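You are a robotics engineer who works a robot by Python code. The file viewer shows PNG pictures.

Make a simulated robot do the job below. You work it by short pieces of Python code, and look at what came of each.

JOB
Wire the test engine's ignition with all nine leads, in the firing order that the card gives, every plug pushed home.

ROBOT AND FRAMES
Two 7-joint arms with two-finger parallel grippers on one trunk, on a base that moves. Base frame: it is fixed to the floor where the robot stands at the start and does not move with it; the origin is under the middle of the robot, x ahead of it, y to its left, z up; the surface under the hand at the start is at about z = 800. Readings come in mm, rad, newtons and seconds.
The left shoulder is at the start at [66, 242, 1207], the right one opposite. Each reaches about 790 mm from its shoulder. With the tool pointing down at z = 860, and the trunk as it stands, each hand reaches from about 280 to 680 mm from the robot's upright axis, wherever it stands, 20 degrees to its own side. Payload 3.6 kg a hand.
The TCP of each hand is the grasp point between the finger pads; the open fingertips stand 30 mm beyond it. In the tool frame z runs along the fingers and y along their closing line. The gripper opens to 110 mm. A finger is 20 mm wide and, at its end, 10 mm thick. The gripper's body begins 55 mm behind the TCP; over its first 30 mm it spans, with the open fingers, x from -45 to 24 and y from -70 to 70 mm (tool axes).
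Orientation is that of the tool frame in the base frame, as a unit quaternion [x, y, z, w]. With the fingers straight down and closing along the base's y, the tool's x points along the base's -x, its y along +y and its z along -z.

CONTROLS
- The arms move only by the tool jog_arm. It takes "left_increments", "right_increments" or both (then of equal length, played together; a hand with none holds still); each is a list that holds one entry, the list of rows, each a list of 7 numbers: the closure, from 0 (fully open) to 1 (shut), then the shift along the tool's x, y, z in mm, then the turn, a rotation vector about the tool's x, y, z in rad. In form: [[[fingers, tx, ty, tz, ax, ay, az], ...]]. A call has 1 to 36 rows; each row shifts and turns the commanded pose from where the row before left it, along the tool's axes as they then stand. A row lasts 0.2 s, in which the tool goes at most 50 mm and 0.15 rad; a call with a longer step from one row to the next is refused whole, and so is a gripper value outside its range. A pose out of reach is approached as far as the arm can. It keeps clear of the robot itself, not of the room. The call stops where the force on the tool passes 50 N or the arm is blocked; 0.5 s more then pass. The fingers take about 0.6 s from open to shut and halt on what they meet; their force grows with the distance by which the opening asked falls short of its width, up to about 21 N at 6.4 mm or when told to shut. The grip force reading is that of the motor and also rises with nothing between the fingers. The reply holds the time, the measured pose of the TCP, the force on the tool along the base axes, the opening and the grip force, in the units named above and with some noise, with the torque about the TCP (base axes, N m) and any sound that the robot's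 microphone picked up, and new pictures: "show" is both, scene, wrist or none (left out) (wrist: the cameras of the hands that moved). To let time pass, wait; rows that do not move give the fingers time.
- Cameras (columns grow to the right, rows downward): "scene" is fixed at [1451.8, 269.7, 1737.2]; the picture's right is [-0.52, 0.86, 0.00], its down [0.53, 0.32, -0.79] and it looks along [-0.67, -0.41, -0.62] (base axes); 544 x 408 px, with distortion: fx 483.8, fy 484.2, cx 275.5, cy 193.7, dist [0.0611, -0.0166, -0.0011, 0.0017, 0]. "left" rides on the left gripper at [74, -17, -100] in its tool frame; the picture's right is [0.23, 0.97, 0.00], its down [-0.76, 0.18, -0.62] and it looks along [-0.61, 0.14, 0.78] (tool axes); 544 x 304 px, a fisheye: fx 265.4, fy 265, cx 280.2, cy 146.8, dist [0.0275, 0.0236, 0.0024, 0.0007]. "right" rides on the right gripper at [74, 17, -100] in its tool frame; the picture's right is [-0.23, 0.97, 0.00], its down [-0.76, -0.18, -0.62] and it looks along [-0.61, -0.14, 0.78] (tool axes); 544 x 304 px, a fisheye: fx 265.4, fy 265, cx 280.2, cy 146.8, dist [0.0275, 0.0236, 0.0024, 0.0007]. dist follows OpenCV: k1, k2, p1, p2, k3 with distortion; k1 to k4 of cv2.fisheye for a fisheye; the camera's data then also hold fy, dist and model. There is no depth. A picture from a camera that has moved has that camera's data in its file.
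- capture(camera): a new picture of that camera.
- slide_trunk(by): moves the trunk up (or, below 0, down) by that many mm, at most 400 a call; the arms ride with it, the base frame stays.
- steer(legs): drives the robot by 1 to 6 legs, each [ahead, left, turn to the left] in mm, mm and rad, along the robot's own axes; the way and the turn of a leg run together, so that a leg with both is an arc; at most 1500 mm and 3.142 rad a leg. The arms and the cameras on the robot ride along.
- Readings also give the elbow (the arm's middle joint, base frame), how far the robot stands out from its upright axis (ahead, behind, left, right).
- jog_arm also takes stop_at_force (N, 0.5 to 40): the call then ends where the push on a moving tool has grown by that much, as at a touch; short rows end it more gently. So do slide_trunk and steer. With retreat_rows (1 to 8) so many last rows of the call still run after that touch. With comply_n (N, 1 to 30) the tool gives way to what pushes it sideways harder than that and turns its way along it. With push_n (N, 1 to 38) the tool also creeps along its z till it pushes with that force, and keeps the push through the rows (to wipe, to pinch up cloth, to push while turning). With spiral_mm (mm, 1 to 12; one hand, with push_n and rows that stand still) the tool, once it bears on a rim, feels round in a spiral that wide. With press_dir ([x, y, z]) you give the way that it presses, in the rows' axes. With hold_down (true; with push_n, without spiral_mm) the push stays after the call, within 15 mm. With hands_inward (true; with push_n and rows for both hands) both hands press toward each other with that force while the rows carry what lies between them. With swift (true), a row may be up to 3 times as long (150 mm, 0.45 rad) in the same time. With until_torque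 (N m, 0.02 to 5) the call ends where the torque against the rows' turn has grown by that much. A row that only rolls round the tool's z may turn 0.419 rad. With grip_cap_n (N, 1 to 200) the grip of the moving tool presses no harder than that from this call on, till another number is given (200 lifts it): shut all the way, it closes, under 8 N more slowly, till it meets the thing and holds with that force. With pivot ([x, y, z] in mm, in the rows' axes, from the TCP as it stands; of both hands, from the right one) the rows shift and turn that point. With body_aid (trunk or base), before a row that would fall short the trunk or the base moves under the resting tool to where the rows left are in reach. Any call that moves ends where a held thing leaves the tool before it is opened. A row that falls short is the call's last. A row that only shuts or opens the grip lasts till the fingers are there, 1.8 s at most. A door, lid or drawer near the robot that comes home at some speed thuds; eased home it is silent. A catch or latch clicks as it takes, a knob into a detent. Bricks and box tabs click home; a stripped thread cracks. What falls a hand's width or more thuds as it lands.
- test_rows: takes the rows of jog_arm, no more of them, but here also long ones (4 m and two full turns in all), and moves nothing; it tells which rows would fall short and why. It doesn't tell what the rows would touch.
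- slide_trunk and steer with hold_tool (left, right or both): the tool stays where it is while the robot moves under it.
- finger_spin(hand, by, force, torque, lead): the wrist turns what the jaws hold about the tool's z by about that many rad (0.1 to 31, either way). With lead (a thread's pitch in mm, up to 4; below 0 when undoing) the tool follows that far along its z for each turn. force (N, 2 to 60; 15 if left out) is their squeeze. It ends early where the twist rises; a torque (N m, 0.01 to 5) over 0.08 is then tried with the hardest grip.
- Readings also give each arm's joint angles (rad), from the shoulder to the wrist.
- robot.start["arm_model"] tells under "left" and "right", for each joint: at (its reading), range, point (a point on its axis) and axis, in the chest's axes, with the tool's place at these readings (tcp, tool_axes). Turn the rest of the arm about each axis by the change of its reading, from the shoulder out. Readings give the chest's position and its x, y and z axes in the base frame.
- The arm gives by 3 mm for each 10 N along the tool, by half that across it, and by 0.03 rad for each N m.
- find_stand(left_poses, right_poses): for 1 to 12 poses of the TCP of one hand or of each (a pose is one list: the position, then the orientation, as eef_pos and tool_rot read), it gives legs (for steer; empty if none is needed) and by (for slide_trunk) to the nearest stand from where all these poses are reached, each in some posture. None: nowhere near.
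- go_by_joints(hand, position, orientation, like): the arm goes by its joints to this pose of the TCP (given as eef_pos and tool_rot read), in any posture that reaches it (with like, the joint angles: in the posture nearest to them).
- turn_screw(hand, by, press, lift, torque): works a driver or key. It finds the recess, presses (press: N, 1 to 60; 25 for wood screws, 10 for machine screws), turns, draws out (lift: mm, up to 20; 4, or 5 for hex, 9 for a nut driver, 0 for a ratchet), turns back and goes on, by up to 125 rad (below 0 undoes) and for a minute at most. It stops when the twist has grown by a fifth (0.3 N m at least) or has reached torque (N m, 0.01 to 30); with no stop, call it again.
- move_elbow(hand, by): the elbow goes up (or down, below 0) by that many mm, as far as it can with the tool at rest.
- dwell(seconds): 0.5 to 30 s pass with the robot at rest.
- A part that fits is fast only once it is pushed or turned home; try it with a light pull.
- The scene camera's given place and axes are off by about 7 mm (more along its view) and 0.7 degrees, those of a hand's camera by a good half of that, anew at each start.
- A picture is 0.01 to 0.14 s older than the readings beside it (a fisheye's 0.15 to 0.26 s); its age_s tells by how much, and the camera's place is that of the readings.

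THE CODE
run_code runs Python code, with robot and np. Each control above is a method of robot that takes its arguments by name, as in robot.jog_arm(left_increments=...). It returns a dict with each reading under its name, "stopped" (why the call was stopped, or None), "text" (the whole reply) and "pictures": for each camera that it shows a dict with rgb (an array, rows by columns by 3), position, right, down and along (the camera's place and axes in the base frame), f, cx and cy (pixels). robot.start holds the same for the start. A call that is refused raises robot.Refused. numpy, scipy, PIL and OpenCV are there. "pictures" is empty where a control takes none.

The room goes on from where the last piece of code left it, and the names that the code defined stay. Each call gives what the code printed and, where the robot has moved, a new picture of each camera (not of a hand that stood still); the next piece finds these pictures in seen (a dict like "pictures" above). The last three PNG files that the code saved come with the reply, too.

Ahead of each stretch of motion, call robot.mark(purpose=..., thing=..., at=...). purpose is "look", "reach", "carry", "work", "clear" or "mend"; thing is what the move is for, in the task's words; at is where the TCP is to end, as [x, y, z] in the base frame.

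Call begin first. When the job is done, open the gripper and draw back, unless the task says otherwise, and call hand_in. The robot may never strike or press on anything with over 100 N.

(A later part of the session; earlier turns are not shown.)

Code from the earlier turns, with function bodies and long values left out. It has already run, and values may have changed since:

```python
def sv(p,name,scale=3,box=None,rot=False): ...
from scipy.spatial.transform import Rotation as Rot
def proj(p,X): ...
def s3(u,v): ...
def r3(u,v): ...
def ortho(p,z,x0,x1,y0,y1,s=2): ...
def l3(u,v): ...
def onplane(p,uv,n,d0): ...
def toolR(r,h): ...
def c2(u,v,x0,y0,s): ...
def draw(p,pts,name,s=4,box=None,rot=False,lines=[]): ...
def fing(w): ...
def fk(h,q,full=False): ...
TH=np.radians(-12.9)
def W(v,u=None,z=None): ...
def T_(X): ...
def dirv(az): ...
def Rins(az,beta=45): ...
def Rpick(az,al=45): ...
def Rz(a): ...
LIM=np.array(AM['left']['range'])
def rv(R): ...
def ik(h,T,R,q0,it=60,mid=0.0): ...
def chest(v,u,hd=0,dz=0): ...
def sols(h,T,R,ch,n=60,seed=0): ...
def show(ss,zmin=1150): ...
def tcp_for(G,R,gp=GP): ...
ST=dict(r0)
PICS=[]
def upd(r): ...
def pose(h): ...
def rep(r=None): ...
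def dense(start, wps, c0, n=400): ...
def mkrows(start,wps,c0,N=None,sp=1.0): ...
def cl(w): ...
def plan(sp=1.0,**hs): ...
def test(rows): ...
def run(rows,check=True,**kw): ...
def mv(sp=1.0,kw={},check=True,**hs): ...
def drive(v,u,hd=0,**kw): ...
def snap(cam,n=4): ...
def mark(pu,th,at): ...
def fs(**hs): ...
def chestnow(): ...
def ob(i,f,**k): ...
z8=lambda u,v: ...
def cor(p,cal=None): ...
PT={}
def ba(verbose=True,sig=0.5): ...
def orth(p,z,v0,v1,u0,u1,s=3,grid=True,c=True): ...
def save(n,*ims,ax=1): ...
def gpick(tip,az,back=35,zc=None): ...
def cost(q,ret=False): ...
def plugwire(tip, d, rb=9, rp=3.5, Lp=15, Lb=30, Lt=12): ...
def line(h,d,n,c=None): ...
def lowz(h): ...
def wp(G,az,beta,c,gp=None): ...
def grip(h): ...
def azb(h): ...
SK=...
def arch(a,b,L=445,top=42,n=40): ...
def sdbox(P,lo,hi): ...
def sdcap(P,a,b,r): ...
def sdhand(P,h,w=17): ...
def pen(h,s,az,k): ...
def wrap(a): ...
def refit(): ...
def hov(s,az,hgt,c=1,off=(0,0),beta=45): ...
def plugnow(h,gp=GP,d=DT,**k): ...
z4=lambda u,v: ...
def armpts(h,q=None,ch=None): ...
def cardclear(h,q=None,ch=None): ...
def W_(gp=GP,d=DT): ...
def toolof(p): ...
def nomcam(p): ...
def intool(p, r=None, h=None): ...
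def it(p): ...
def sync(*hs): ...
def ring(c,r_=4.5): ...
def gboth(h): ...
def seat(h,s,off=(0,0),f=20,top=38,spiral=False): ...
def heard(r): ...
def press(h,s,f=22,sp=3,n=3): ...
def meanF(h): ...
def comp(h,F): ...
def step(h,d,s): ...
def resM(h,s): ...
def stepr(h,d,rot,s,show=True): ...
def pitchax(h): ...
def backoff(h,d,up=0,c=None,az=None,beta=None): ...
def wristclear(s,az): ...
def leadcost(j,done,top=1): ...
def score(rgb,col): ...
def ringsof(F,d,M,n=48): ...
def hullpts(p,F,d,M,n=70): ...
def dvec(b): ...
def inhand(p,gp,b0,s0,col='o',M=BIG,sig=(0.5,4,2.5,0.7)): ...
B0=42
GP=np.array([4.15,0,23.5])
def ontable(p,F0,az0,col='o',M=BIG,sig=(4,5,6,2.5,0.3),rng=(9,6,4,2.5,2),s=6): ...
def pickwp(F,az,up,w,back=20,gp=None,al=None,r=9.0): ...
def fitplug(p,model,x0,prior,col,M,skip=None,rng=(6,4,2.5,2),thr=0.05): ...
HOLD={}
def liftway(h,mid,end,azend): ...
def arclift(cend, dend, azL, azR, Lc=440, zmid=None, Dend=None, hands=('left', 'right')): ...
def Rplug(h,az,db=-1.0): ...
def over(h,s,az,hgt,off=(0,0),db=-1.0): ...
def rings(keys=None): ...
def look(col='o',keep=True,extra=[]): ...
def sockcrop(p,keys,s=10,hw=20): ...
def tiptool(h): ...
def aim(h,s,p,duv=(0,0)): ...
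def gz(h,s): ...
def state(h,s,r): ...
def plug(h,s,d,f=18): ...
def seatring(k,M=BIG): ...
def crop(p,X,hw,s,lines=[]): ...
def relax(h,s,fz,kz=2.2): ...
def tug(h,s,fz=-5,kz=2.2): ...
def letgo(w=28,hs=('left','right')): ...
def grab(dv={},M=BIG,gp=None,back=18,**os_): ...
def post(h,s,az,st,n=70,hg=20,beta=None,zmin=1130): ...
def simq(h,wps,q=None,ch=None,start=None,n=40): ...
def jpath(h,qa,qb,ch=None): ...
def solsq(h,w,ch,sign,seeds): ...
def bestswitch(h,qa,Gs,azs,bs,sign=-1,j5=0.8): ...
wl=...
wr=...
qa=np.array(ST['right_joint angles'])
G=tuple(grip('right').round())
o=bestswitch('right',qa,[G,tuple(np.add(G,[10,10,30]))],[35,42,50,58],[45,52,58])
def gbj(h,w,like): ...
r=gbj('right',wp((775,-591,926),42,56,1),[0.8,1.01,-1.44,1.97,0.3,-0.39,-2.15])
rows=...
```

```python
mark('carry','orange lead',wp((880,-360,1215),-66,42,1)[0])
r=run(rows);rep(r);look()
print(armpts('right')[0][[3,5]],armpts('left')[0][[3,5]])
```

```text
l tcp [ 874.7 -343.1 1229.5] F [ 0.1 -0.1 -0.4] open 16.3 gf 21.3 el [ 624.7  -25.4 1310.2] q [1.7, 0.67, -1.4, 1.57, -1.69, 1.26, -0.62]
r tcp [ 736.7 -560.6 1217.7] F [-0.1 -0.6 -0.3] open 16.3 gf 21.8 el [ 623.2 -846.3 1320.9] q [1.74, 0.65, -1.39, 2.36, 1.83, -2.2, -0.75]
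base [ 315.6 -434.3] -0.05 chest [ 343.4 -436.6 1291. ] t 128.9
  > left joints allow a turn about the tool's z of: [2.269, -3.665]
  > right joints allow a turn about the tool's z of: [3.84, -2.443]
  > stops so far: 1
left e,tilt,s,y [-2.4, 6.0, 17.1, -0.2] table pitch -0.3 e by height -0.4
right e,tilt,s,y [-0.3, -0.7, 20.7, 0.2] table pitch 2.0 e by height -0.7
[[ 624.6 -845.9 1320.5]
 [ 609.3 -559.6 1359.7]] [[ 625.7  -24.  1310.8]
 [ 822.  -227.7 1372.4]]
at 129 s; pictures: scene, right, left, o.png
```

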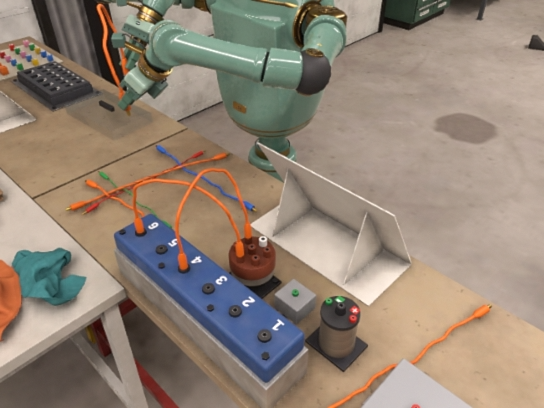

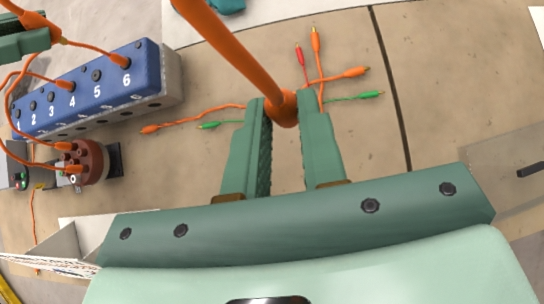

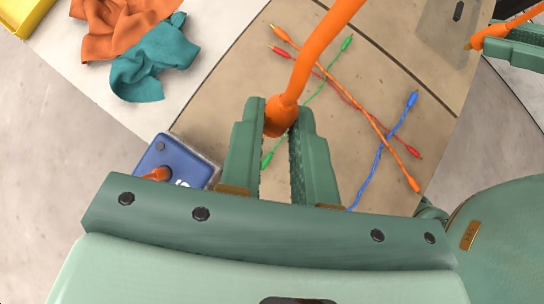

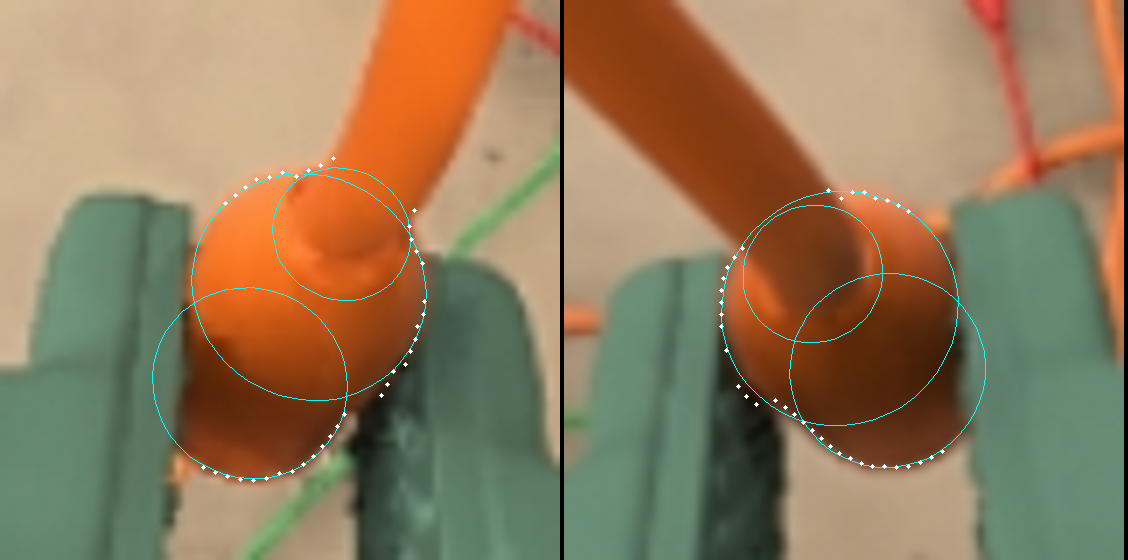

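```python
r=drive(320,30,0);rep(r);look()
wl=[over('left','C3',-64,170,(-15,30)),over('left','C3',-60,40)];wr=[over('right','T3',-15,215,(-30,-15)),over('right','T3',-25,130,(-5,5)),over('right','T3',-25,40)]
rows=plan(0.85,left=wl,right=wr);print(len(rows['left']),test(rows))
for h,w in(('left',wl),('right',wr)):
    q=simq(h,w)[-1][0];print(np.round(q,2).tolist(),armpts(h,q)[0][[3,5]],cardclear(h,q))
```

```text
l tcp [ 881.4  114.  1229.2] F [-0.2  0.4 -0.5] open 16.3 gf 21.0 el [ 638.   436.1 1311.1] q [1.7, 0.68, -1.4, 1.57, -1.69, 1.26, -0.62]
r tcp [ 742.1 -101.9 1218.6] F [-1.3  0.3 -0.2] open 16.3 gf 21.3 el [ 628.7 -385.6 1320. ] q [1.74, 0.65, -1.39, 2.36, 1.83, -2.2, -0.75]
base [324.4  27.1] -0.97 chest [ 349.8   26.5 1291.5] t 132.4
  > stops so far: 1
left e,tilt,s,y [-2.2, 3.8, 17.3, -0.2] table pitch -0.3 e by height -0.4
right e,tilt,s,y [0.0, -2.5, 21.0, -0.0] table pitch 2.0 e by height -0.7
10 every row is in reach
[1.35, 0.29, -1.44, 1.04, -1.77, 0.85, -0.65] [[ 669.   324.1 1205. ]
 [ 894.3  145.8 1168.9]] 119
[1.44, 0.09, -1.77, 1.64, 1.44, -2.06, -0.41] [[ 671.4 -220.5 1222.5]
 [ 699.5   60.4 1158.9]] 66
at 132 s; pictures: scene, right, left, o.png
```

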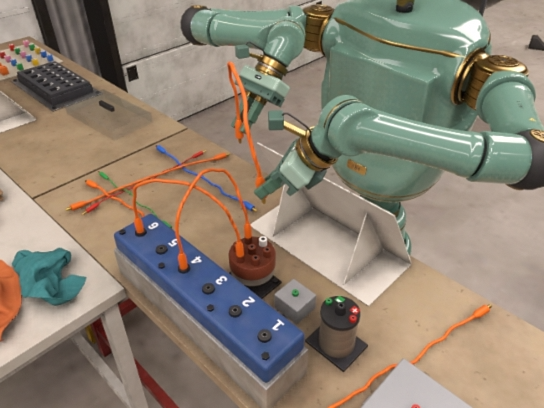

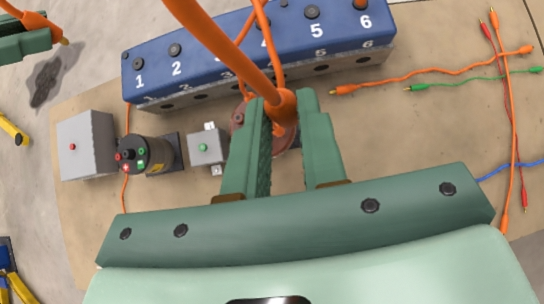

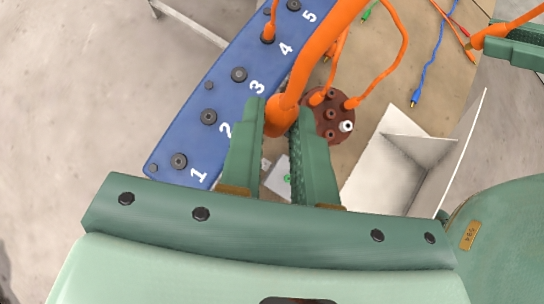

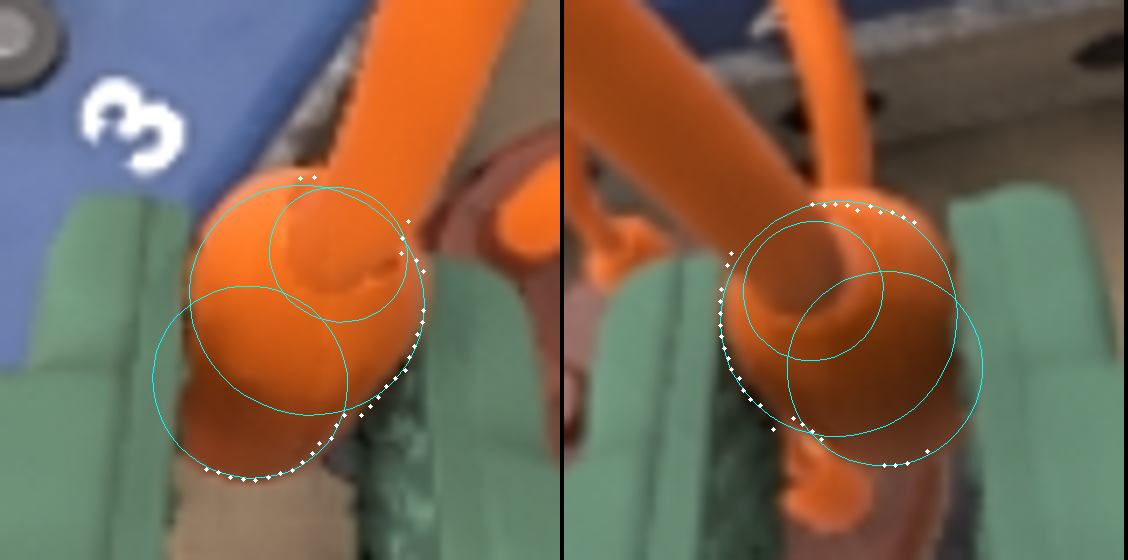

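```python
def setfit(p,col='o'):
    h=p['cam'];H=HOLD[h];H['fit'],im=inhand(p,H['gp'],B0,H['s']-(3.5 if h=='left' else 1),col,H['M'],sig=(1.5,4,1.5,0.7));print(h,H['fit']['x']);return im
PTOP=PICS[-1]
setfit(PICS[-4]);setfit(PICS[-3])
wl=[over('left','C3',-64,170,(-15,30)),over('left','C3',-60,40)];wr=[over('right','T3',-15,215,(-30,-15)),over('right','T3',-25,130,(-5,5)),over('right','T3',-25,40)]
mark('carry','orange lead',wl[-1][0])
r=mv(0.8,left=wl,right=wr);rep(r);print(cardclear('left'),cardclear('right'))
pl=snap('left');pr=snap('right');ps=snap('scene')
def showfit(p):
    q=it(p);o=HOLD[p['cam']]['fit'];c=proj(q,GP);box=(int(c[0])-40,int(c[1])-45,int(c[0])+40,int(c[1])+35)
    return draw(q,[],None,5,box,False,[np.r_[r_,r_[:1]] for r_ in ringsof(o['F'],o['d'],o['M'])[1:]])
save('o.png',np.concatenate([showfit(pl),sockcrop(pl,['C3','C4','T5'])],1),np.concatenate([showfit(pr),sockcrop(pr,['T3','T2','TC'])],1),ax=0)
sv(ps,'s.png',4,(90,60,440,380))
```

```text
left [-2.4  6.  17.1 -0.2]
right [-0.3 -0.7 20.7  0.2]
l tcp [ 961.1   32.1 1034.2] F [-0.2  0.4 -0.7] open 16.3 gf 21.0 el [ 667.2  329.1 1199.8] q [1.34, 0.31, -1.42, 1.08, -1.76, 0.82, -0.65]
r tcp [ 804.7   10.3 1010.2] F [ 0.3  1.1 -0.4] open 16.3 gf 20.9 el [ 675.3 -216.2 1227.1] q [1.47, 0.08, -1.81, 1.66, 1.46, -2.07, -0.36]
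base [324.4  26.8] -0.97 chest [ 350.9   25.6 1287.7] t 135.0
  > left joints allow a turn about the tool's z of: [2.269, -4.189]
  > right joints allow a turn about the tool's z of: [4.189, -2.618]
  > stops so far: 1
117 59
at 135 s; pictures: scene, right, left, o.png, s.png
```

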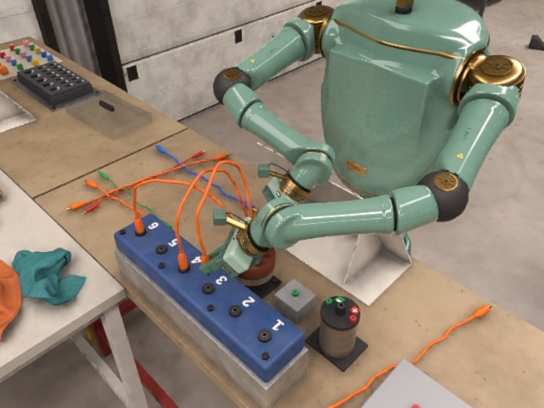

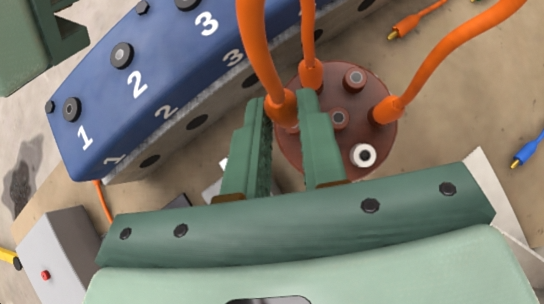

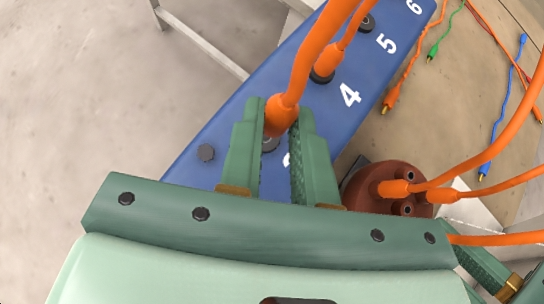

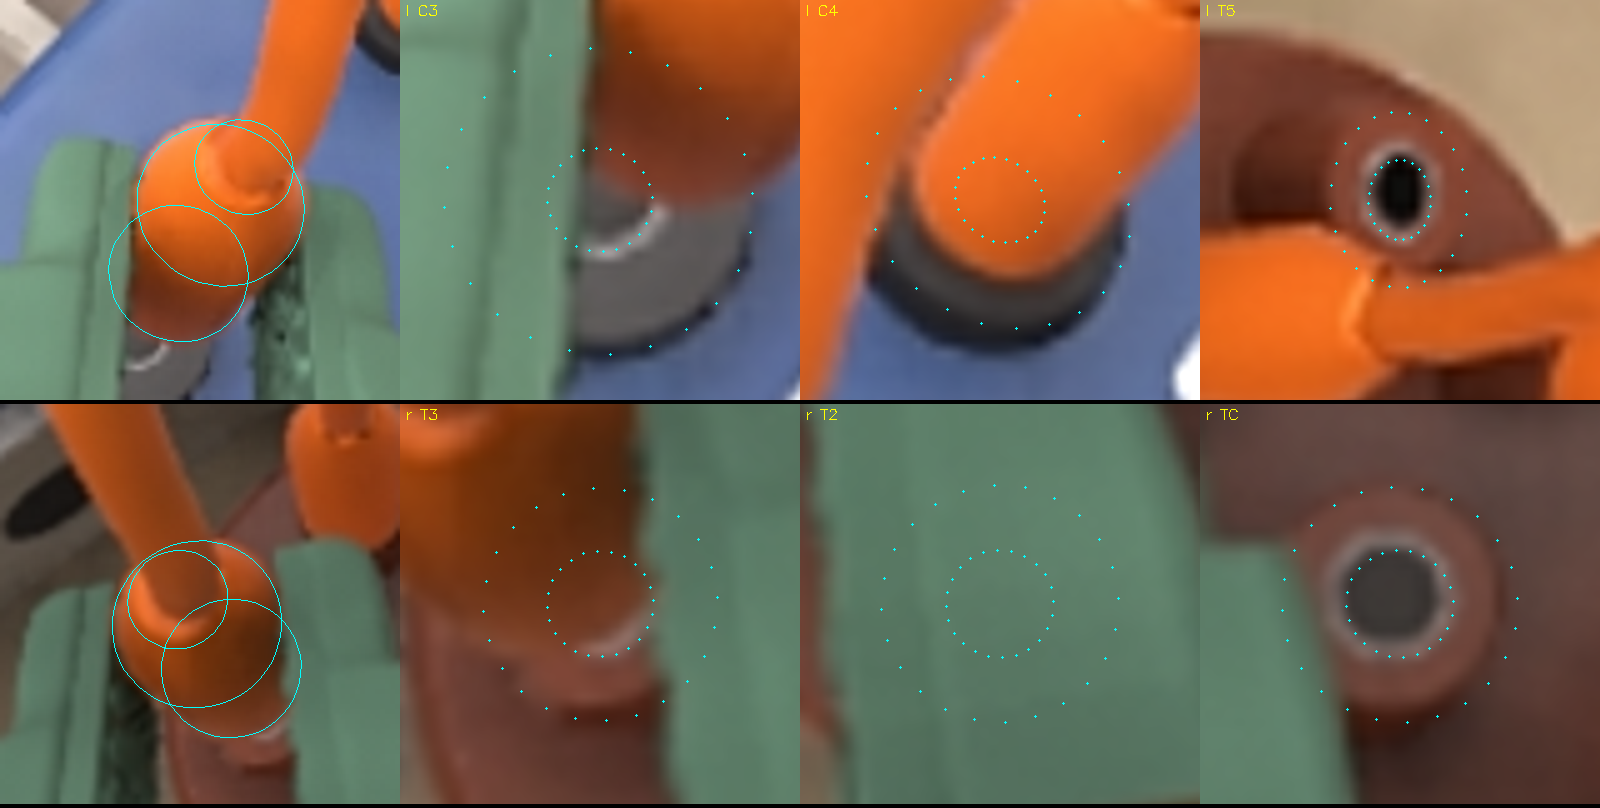

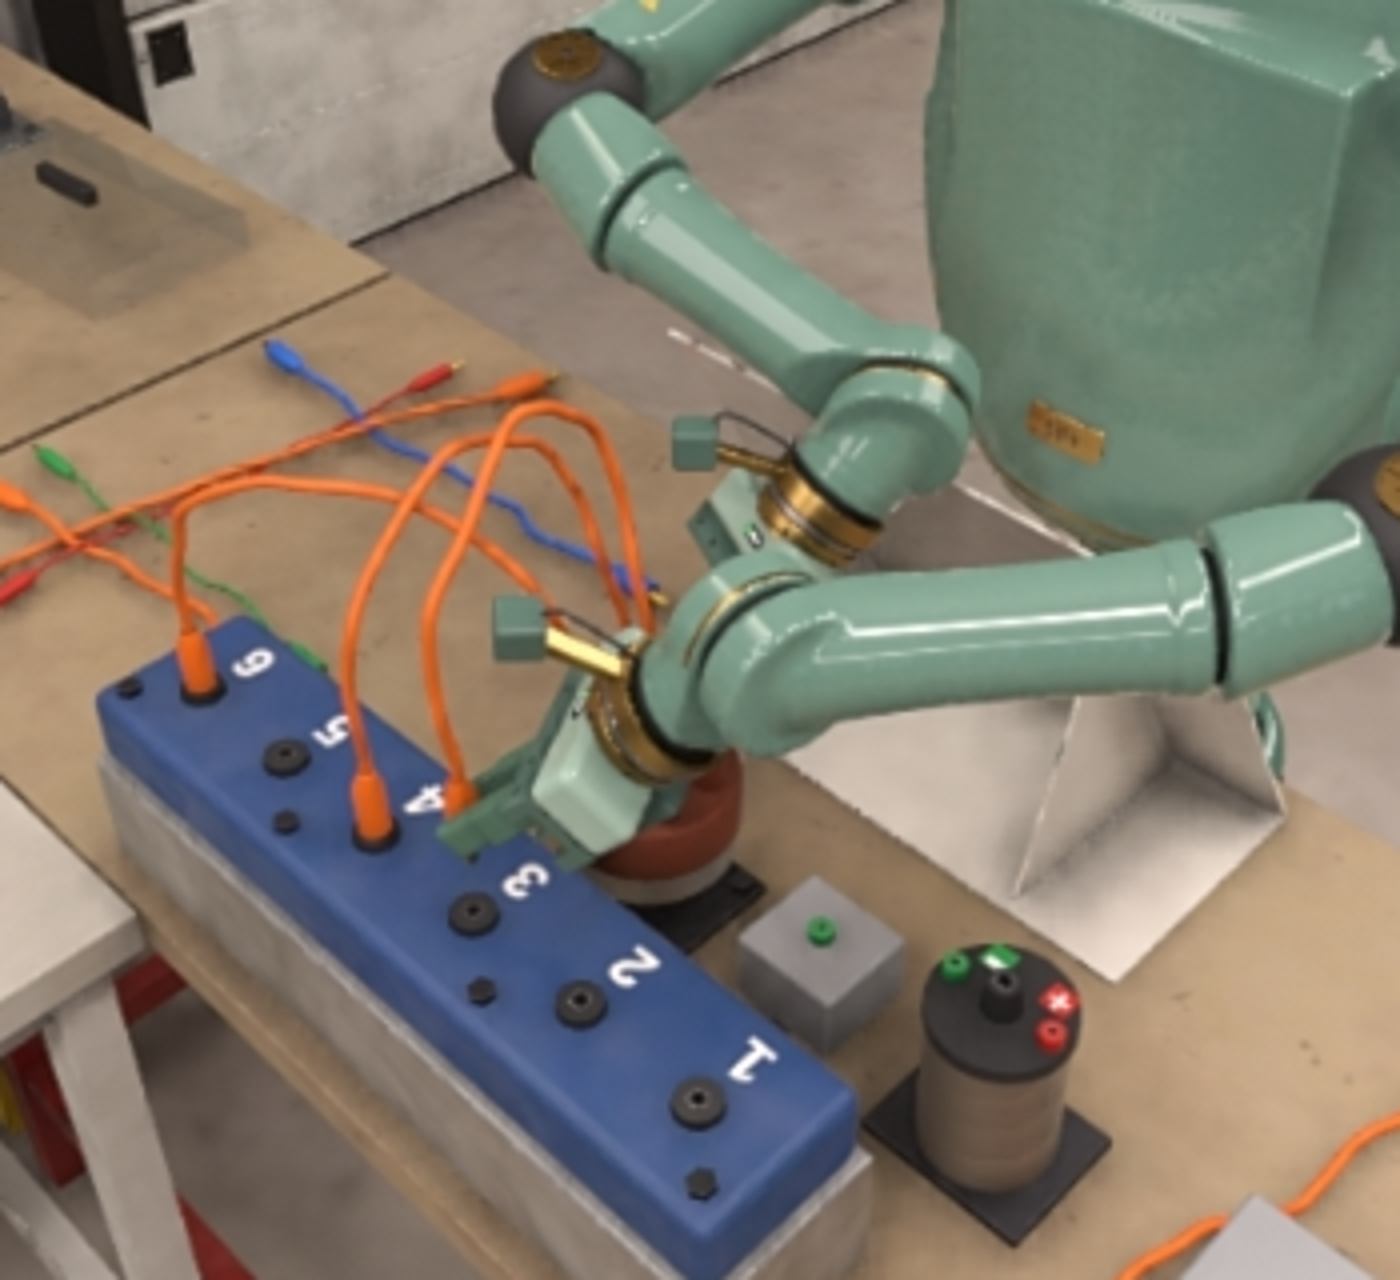

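```python
def rings(keys=None): return [ring(SK[k],4.8 if k[0] in'TC' or k=='coilc' else 3) for k in(keys or SK)]
dR=aim('right','T3',pr,(-0.8,-1.0));dL=aim('left','C3',pl,(0.4,-0.7))
r=plug('right','T3',dR);print(cardclear('right'))
ok=lambda r:'snap' in r['text']
if ok(r): r=tug('right','T3')
pl=snap('left');save('o.png',np.concatenate([showfit(pl),sockcrop(pl,['C3','C4','T5'])],1))
```

```text
right T3 seen off [1.1 0.1 0. ] aim [  1.9   0.8 -39.8] axis lean deg [-0.9  0.3]
left C3 seen off [ 0.1 -0.7  0. ] aim [  0.4  -2.  -40.2] axis lean deg [-0.5  1.1]
right T3 proud 4.9 G off [ 2.8 -0.5] F [-2.3 -4.3  2.8] resM [0.01, -0.12, 0.02] ['heard: snap', "stopped in row 12 (right hand): the force on the tool changed by as much as was asked; the commanded pose now lies on the row's line, as far along as the tool got"]
30
right T3 proud 5.6 G off [ 2.5 -0.5] F [ 0.6  2.7 -7.1] resM [-0.01, -0.04, 0.04] []
at 140 s; pictures: scene, right, o.png
```

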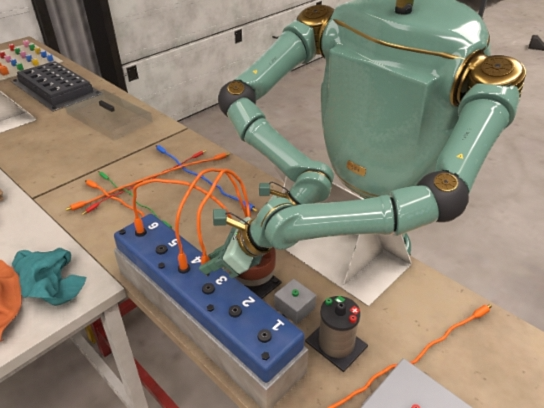

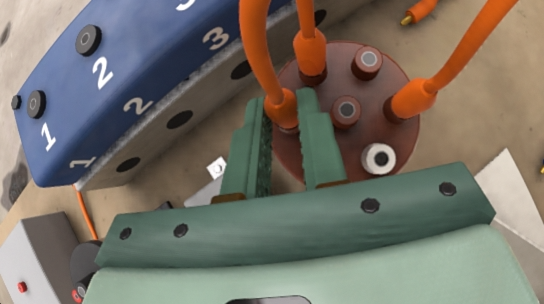

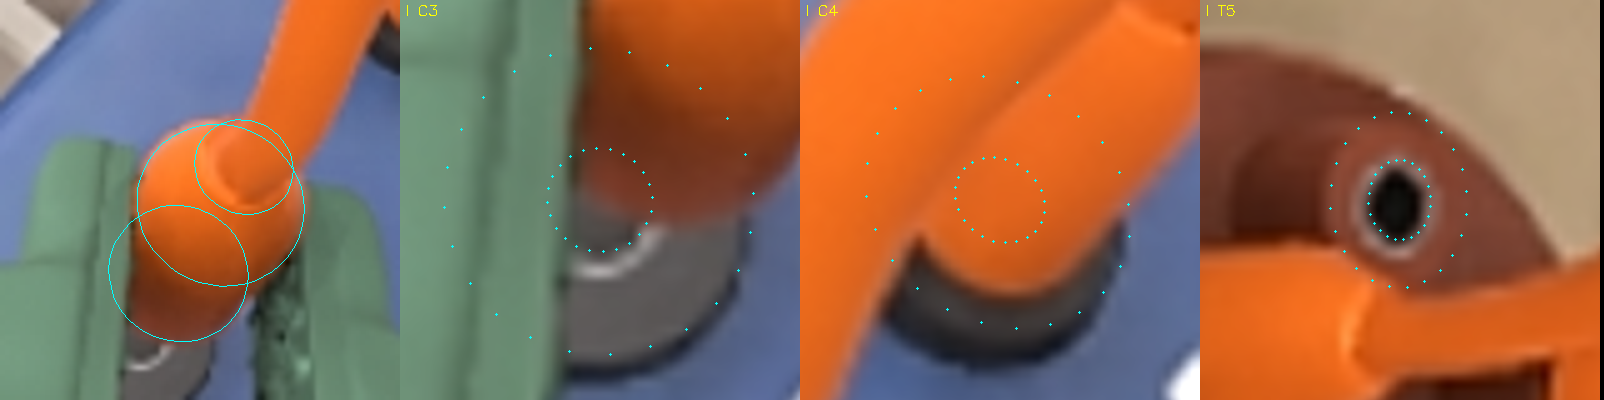

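```python
r=relax('right','T3',18);r=relax('right','T3',0)
pr=snap('right');pl=snap('left')
save('s.png',np.concatenate([crop(pr,SK['T6']+[0,0,10],36,8,seatring('T6')),crop(pr,SK['T4']+[0,0,10],36,8,seatring('T4')),crop(pr,SK['T3']+[0,0,10],36,8,seatring('T3'))],1),np.concatenate([crop(pl,SK['T6']+[0,0,10],36,8,seatring('T6')),crop(pl,SK['T4']+[0,0,10],36,8,seatring('T4')),crop(pl,SK['C4']+[0,0,10],36,8,seatring('C4'))],1),ax=0)
save('o.png',np.concatenate([showfit(pl),sockcrop(pl,['C3','C4','T5'])],1));print(T_(toolof(pr)[0]+toolof(pr)[1]@GP)-SK['T3'])
```

```text
right T3 proud 6.0 G off [ 1.2 -0.6] F [-2.5 -3.1 18.4] resM [-0.08, -0.05, -0.03] []
right T3 proud 6.0 G off [ 1.3 -0.5] F [ 0.   0.5 -0.8] resM [0.04, -0.08, -0.01] []
[ 0.1 -0.1 26. ]
at 141 s; pictures: scene, s.png, o.png
```

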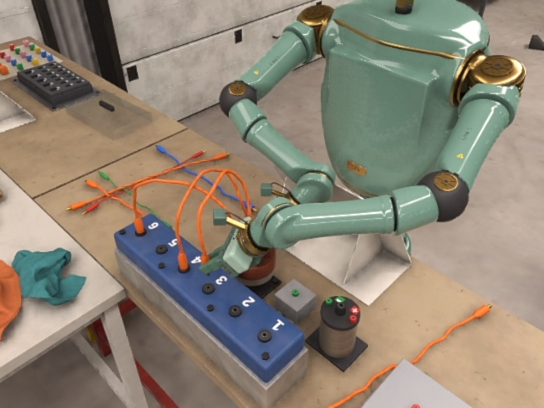

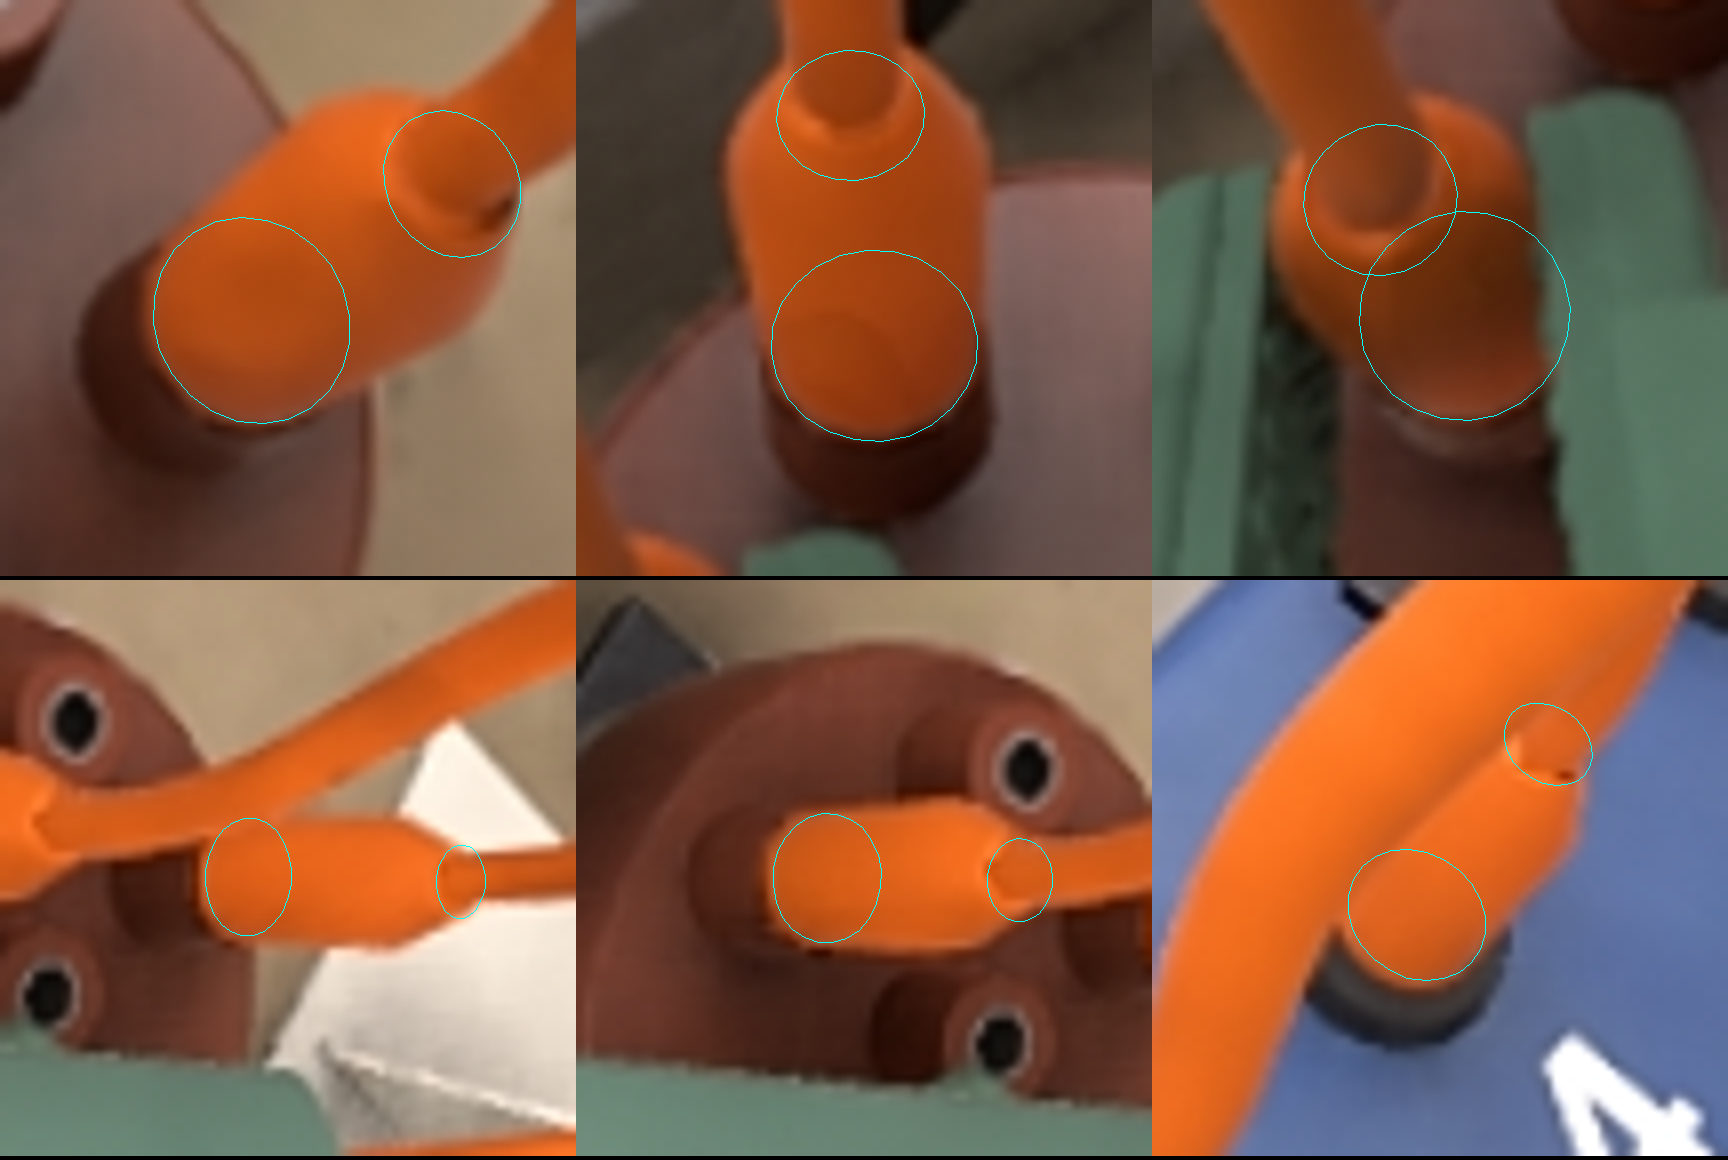

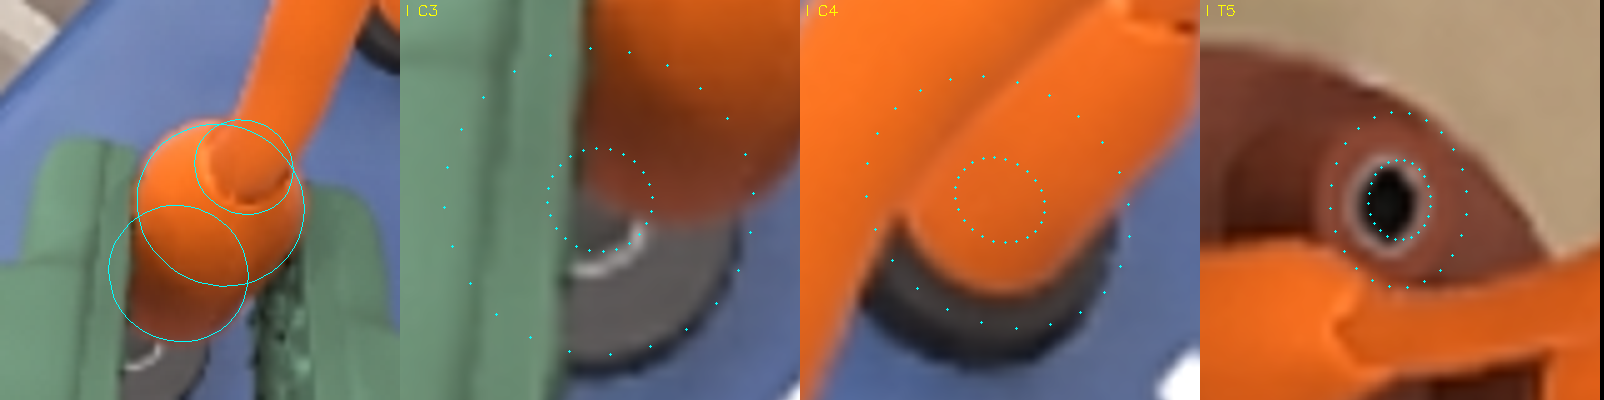

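```python
dL=aim('left','C3',pl,(-1.2,1.0))
r=plug('left','C3',dL);print(cardclear('left'))
if ok(r): r=tug('left','C3')
```

```text
left C3 seen off [0.2 1.3 0. ] aim [  0.9  -1.5 -39.6] axis lean deg [-0.4  1.1]
left C3 proud 0.3 G off [ 2.5 -2.1] F [-0.6 -0.   1.6] resM [-0.1, -0.06, -0.01] ['heard: snap', "stopped in row 15 (left hand): the force on the tool changed by as much as was asked; the commanded pose now lies on the row's line, as far along as the tool got"]
82
left C3 proud 0.4 G off [ 2.3 -2.1] F [ 2.2 -1.7 -4.1] resM [-0.01, 0.02, -0.02] []
at 147 s; pictures: scene, left
```

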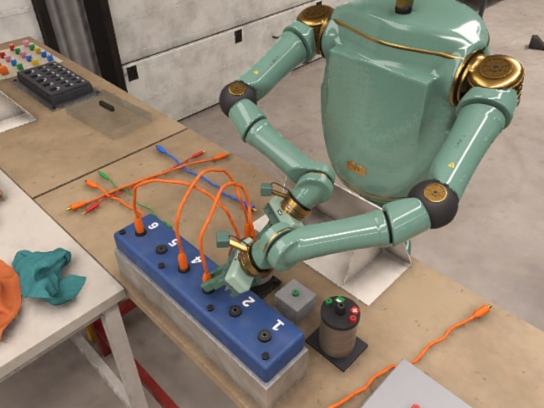

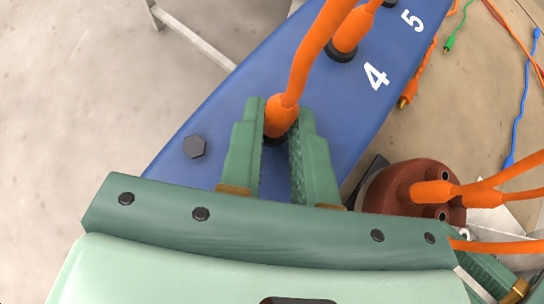

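```python
wl=[backoff('left',45,c=cl(28)),backoff('left',75,80,beta=38,c=cl(28)),wp((850,130,1225),-75,12,cl(30))]
wr=[backoff('right',32,c=cl(27)),backoff('right',42,90,c=cl(27),beta=40),wp((770,-20,1225),5,30,cl(30))]
mark('clear','orange lead',wl[-1][0])
letgo(27)
r=mv(0.9,left=wl,right=wr);rep(r)
ps=snap('scene');pl=snap('left');pr=snap('right')
draw(cor(ps),[],'s.png',5,(90,110,390,380),lines=sum([seatring(k) for k in['T3','T4','T6','C3','C4','C6']],[]))
def chest(v,u,hd=0,z=1290):
    Rb=Rz(TH+np.radians(hd));k=(1290-z)/80;A=Rot.from_rotvec([0,np.radians(4.1+3.25*k),0]).as_matrix();return Rb@A,W(v,u,0)+Rb@[27+19.6*k,0,z]
def postw(h,w,st,n=50,zmin=0,sign=1):
    ch=chest(*st);ss=[x for x in sols(h,w[0],w[1],ch,n) if x[0][2]<0 and x[0][0]>0 and x[1][2]>zmin and x[2]>0.02 and x[0][5]*sign>=0 and (x[0][4]<0 or sign<=0)];ss.sort(key=lambda x:x[1][2]);print(h,st,len(ss))
    for q,el,m in ss[::max(1,len(ss)//3)]: print('   ',np.round(q,2).tolist(),el,round(m,2),cardclear(h,q,ch))
for st in[(314,-450,0,1200),(314,-450,0,1170)]:
    postw('right',pickwp((889,-703),-87,0,30),st);postw('left',pickwp((858,-265),90,0,30),st)
print(T_(PT['O1R']),T_(PT['O1L']))
```

```text
open [27.1, 27.2] ['stops so far: 1']
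l tcp [ 845.4  138.1 1246. ] F [-0.7 -0.5 -0.5] open 29.4 gf 0.0 el [ 644.9  390.7 1390.7] q [2.02, 0.51, -1.69, 1.43, -1.74, 1.8, -0.93]
r tcp [ 755.5  -20.  1240.6] F [-0.6 -0.6  0.1] open 30.2 gf 0.0 el [ 663.1 -307.1 1331.9] q [1.76, 0.38, -1.29, 2.03, 2.07, -2.23, -0.88]
base [324.4  26.8] -0.97 chest [ 350.3   24.6 1289.3] t 150.3
  > left joints allow a turn about the tool's z of: [2.094, -4.014]
  > right joints allow a turn about the tool's z of: [4.189, -2.443]
  > stops so far: 1
right (314, -450, 0, 1200) 3
    [1.44, 0.04, -2.08, 0.78, -2.65, 2.0, -1.37] [ 680.  -677.1 1101.3] 0.21 385
    [1.48, 0.01, -2.2, 0.78, -2.49, 1.93, -1.31] [ 682.5 -671.5 1110.7] 0.36 385
    [1.56, -0.07, -2.5, 0.78, -2.11, 1.75, -1.21] [ 685.6 -651.6 1130.4] 0.06 381
left (314, -450, 0, 1200) 3
    [1.41, -0.11, -2.08, 0.72, -2.66, 2.14, -1.34] [ 672.4 -268.6 1095.6] 0.2 30
    [1.45, -0.14, -2.2, 0.72, -2.48, 2.06, -1.29] [ 674.2 -274.3 1104.8] 0.26 39
    [1.54, -0.22, -2.52, 0.72, -2.06, 1.88, -1.18] [ 674.7 -293.7 1124.3] 0.04 61
right (314, -450, 0, 1170) 3
    [1.55, 0.1, -2.08, 0.96, -2.66, 2.09, -1.35] [ 694.9 -698.6 1097.6] 0.2 385
    [1.6, 0.07, -2.21, 0.96, -2.49, 2.0, -1.28] [ 697.6 -690.  1110.3] 0.36 385
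    [1.7, -0.03, -2.49, 0.96, -2.12, 1.79, -1.16] [ 700.  -665.7 1134.8] 0.08 385
left (314, -450, 0, 1170) 4
    [1.53, -0.05, -2.08, 0.92, -2.65, 2.23, -1.32] [ 691.4 -247.8 1092.7] 0.21 13
    [1.58, -0.08, -2.2, 0.91, -2.47, 2.13, -1.25] [ 692.9 -255.8 1104.6] 0.32 24
    [1.68, -0.18, -2.49, 0.91, -2.05, 1.9, -1.12] [ 692.2 -280.4 1130.1] 0.07 51
    [1.69, -0.19, -2.53, 0.92, -2.0, 1.87, -1.11] [ 691.7 -284.  1133.2] 0.04 55
[ 890.  -717.1  806.5] [ 857.  -163.2  807.4]
at 150 s; pictures: scene, right, left, s.png
```

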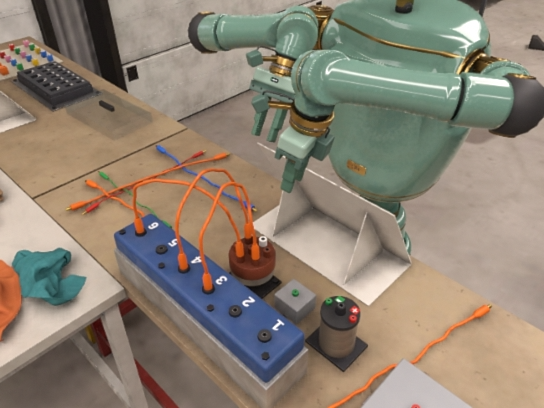

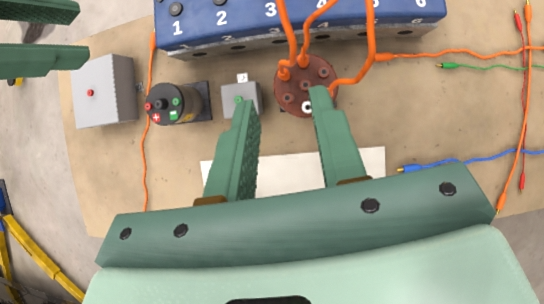

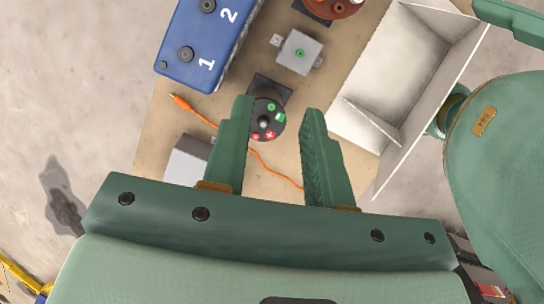

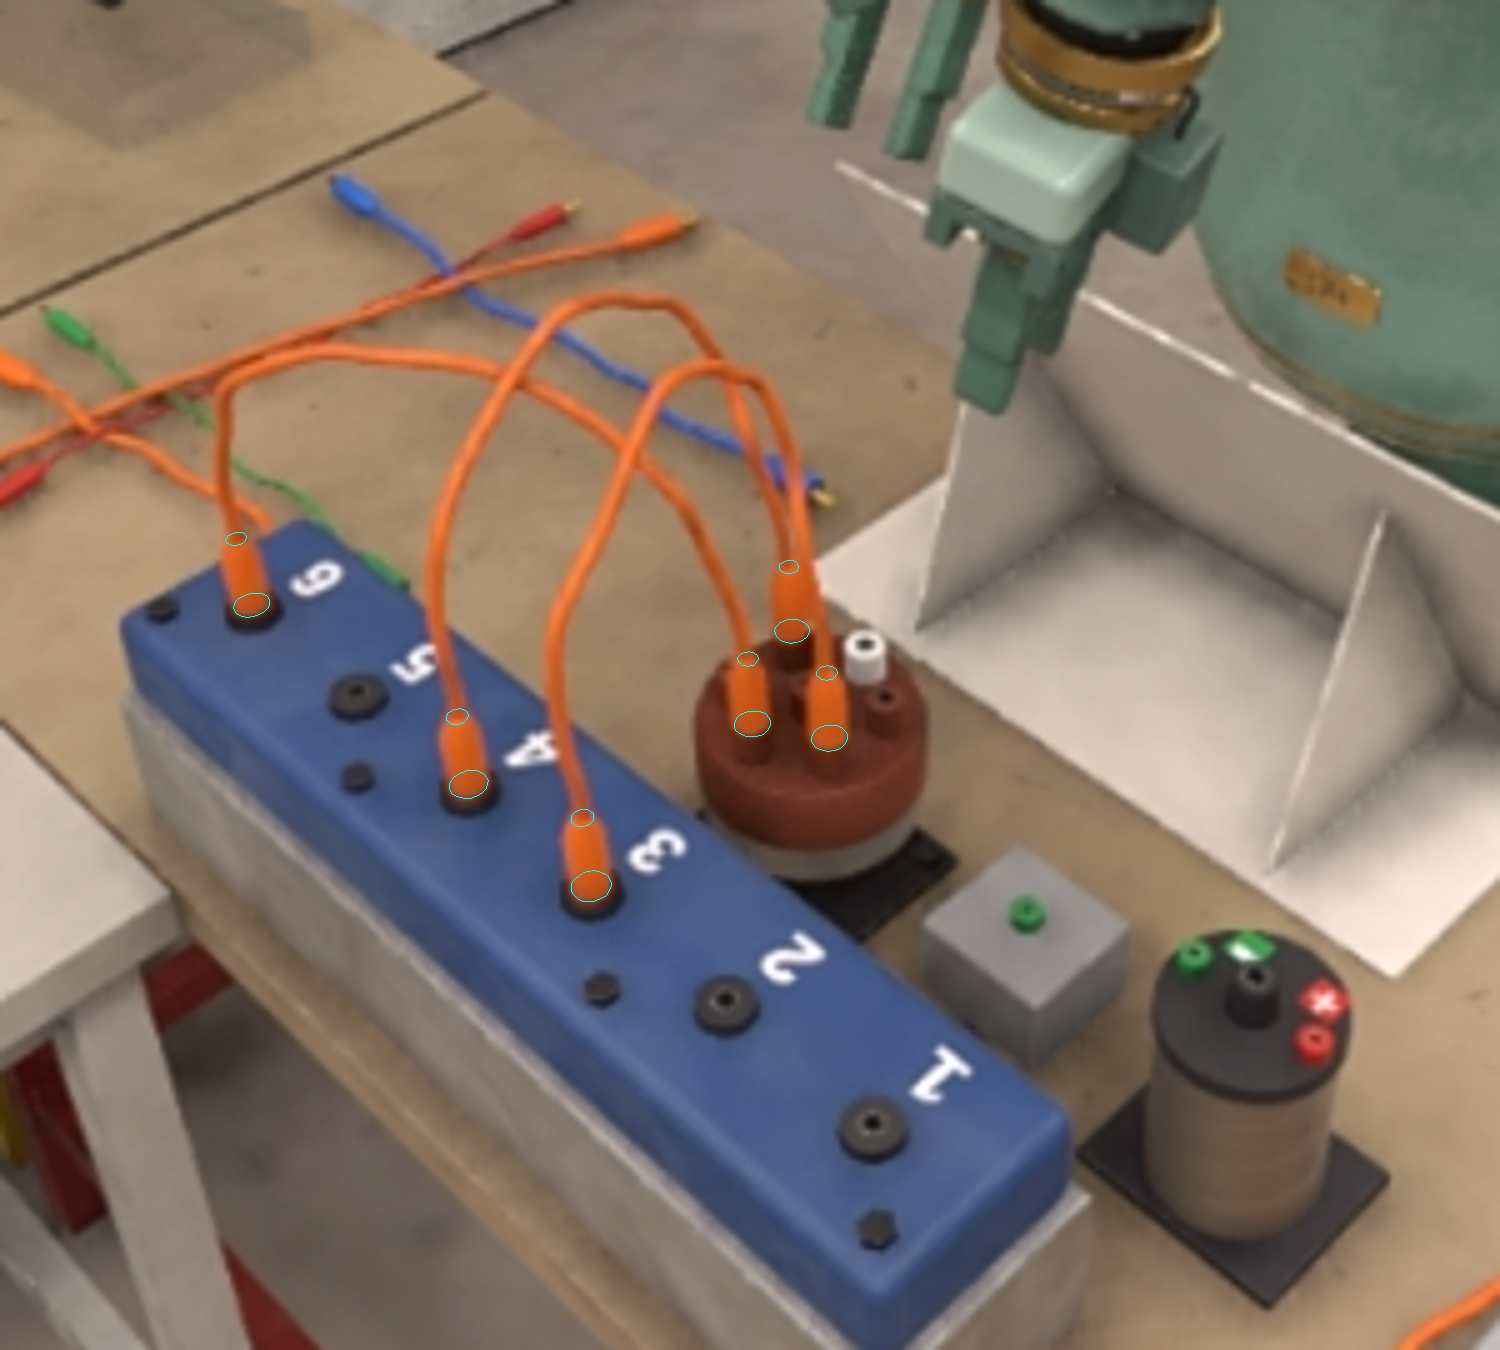

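```python
p=snap('scene')
print(p.keys())
```

```text
sv (p, name, scale=3, box=None, rot=False)
camR (p)
Kof (p)
ray (p, uv)
proj (p, X)
onz (p, uv, z)
tri (obs)
avg (cam, n=8)
s3 (u, v)
r3 (u, v)
ortho (p, z, x0, x1, y0, y1, s=2)
l3 (u, v)
onplane (p, uv, n, d0)
toolR (r, h)
c2 (u, v, x0, y0, s)
intool (p, r=None, h=None)
draw (p, pts, name, s=4, box=None, rot=False, lines=[])
fing (w)
fk (h, q, full=False)
W (v, u=None, z=None)
T_ (X)
dirv (az)
Rins (az, beta=45)
Rpick (az, al=45)
Rz (a)
rv (R)
ik (h, T, R, q0, it=60, mid=0.0)
chest (v, u, hd=0, z=1290)
sols (h, T, R, ch, n=60, seed=0)
show (ss, zmin=1150)
tcp_for (G, R, gp=array([ 4.,  0., 24.]))
upd (r)
pose (h)
rep (r=None)
dense (start, wps, c0, n=400)
mkrows (start, wps, c0, N=None, sp=1.0)
cl (w)
plan (sp=1.0, **hs)
test (rows)
run (rows, check=True, **kw)
mv (sp=1.0, kw={}, check=True, **hs)
drive (v, u, hd=0, **kw)
snap (cam, n=4)
mark (pu, th, at)
fs (**hs)
chestnow ()
least_squares (fun, x0, jac='2-point', bounds=(-inf, inf), method='trf', ftol=1e-08, xtol=1e-08, gtol=1e-08, x_scale=None, loss='linear', f_scale=1.0, diff_step=None, tr_solver=None, tr_options=None, jac_sparsity=None, max_nfev=None, verbose=0, args=(), kwargs=None, callback=None, workers=None)
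ob (i, f, **k)
z8 (u, v)
cor (p, cal=None)
ba (verbose=True, sig=0.5)
orth (p, z, v0, v1, u0, u1, s=3, grid=True, c=True)
save (n, *ims, ax=1)
gpick (tip, az, back=35, zc=None)
minimize (fun, x0, args=(), method=None, jac=None, hess=None, hessp=None, bounds=None, constraints=(), tol=None, callback=None, options=None)
cost (q, ret=False)
plugwire (tip, d, rb=9, rp=3.5, Lp=15, Lb=30, Lt=12)
it (p)
line (h, d, n, c=None)
lowz (h)
grip (h)
azb (h)
arch (a, b, L=445, top=42, n=40)
sdbox (P, lo, hi)
sdcap (P, a, b, r)
sdhand (P, h, w=17)
pen (h, s, az, k)
wrap (a)
leadcost (j, done, top=1)
refit ()
hov (s, az, hgt, c=1, off=(0, 0), beta=45)
plugnow (h, gp=array([ 4.,  0., 24.]), d=array([-0.7,  0. ,  0.7]), **k)
z4 (u, v)
armpts (h, q=None, ch=None)
cardclear (h, q=None, ch=None)
W_ (gp=array([ 4.,  0., 24.]), d=array([-0.7,  0. ,  0.7]))
toolof (p)
nomcam (p)
sync (*hs)
ring (c, r_=4.5)
tug (h, s, fz=-5, kz=2.2)
gboth (h)
seat (h, s, off=(0, 0), f=20, top=38, spiral=False)
heard (r)
press (h, s, f=22, sp=3, n=3)
meanF (h)
comp (h, F)
step (h, d, s)
resM (h, s)
stepr (h, d, rot, s, show=True)
pitchax (h)
backoff (h, d, up=0, c=None, az=None, beta=None)
wristclear (s, az)
map_coordinates (input, coordinates, output=None, order=3, mode='constant', cval=0.0, prefilter=True)
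gaussian_filter (input, sigma, order=0, output=None, mode='reflect', cval=0.0, truncate=4.0, *, radius=None, axes=None)
score (rgb, col)
ringsof (F, d, M, n=48)
hullpts (p, F, d, M, n=70)
fitplug (p, model, x0, prior, col, M, skip=None, rng=(6, 4, 2.5, 2), thr=0.05)
dvec (b)
inhand (p, gp, b0, s0, col='o', M={'r': 9.0, 'Lp': 14.5, 'prof': [(0, 8.6), (0.6, 9.0), (30, 9.0), (42, 5.3)], 'rp': 3.5}, sig=(0.5, 4, 2.5, 0.7))
ontable (p, F0, az0, col='o', M={'r': 8.5, 'Lp': 14.5, 'prof': [(0, 8.3), (0.6, 8.7), (30, 8.7), (42, 4.7)], 'rp': 3.5}, sig=(4, 5, 6, 2.5, 0.3), rng=(9, 6, 4, 2.5, 2), s=6)
pickwp (F, az, up, w, back=20, gp=None, al=None, r=9.0)
grab (dv={}, M={'r': 8.5, 'Lp': 14.5, 'prof': [(0, 8.3), (0.6, 8.7), (30, 8.7), (42, 4.7)], 'rp': 3.5}, gp=None, back=18, **os_)
liftway (h, mid, end, azend)
look (col='o', keep=True, extra=[])
arclift (cend, dend, azL, azR, Lc=440, zmid=None, Dend=None, hands=('left', 'right'))
Rplug (h, az, db=-1.0)
tiptool (h)
over (h, s, az, hgt, off=(0, 0), db=-1.0)
rings (keys=None)
sockcrop (p, keys, s=10, hw=20)
aim (h, s, p, duv=(0, 0))
gz (h, s)
state (h, s, r)
plug (h, s, d, f=18)
seatring (k, M={'r': 8.5, 'Lp': 14.5, 'prof': [(0, 8.3), (0.6, 8.7), (30, 8.7), (42, 4.7)], 'rp': 3.5})
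crop (p, X, hw, s, lines=[])
relax (h, s, fz, kz=2.2)
letgo (w=28, hs=('left', 'right'))
post (h, s, az, st, n=70, hg=20, beta=None, zmin=1130)
simq (h, wps, q=None, ch=None, start=None, n=40)
jpath (h, qa, qb, ch=None)
solsq (h, w, ch, sign, seeds)
bestswitch (h, qa, Gs, azs, bs, sign=-1, j5=0.8)
gbj (h, w, like)
setfit (p, col='o')
showfit (p)
ok (r)
postw (h, w, st, n=50, zmin=0, sign=1)
dict_keys(['position', 'right', 'down', 'along', 'f', 'cx', 'cy', 'fy', 'dist', 'model', 'age_s', 'rgb', 'cam', 'st', 'id'])
at 150 s; pictures: none, as the robot has not moved
```

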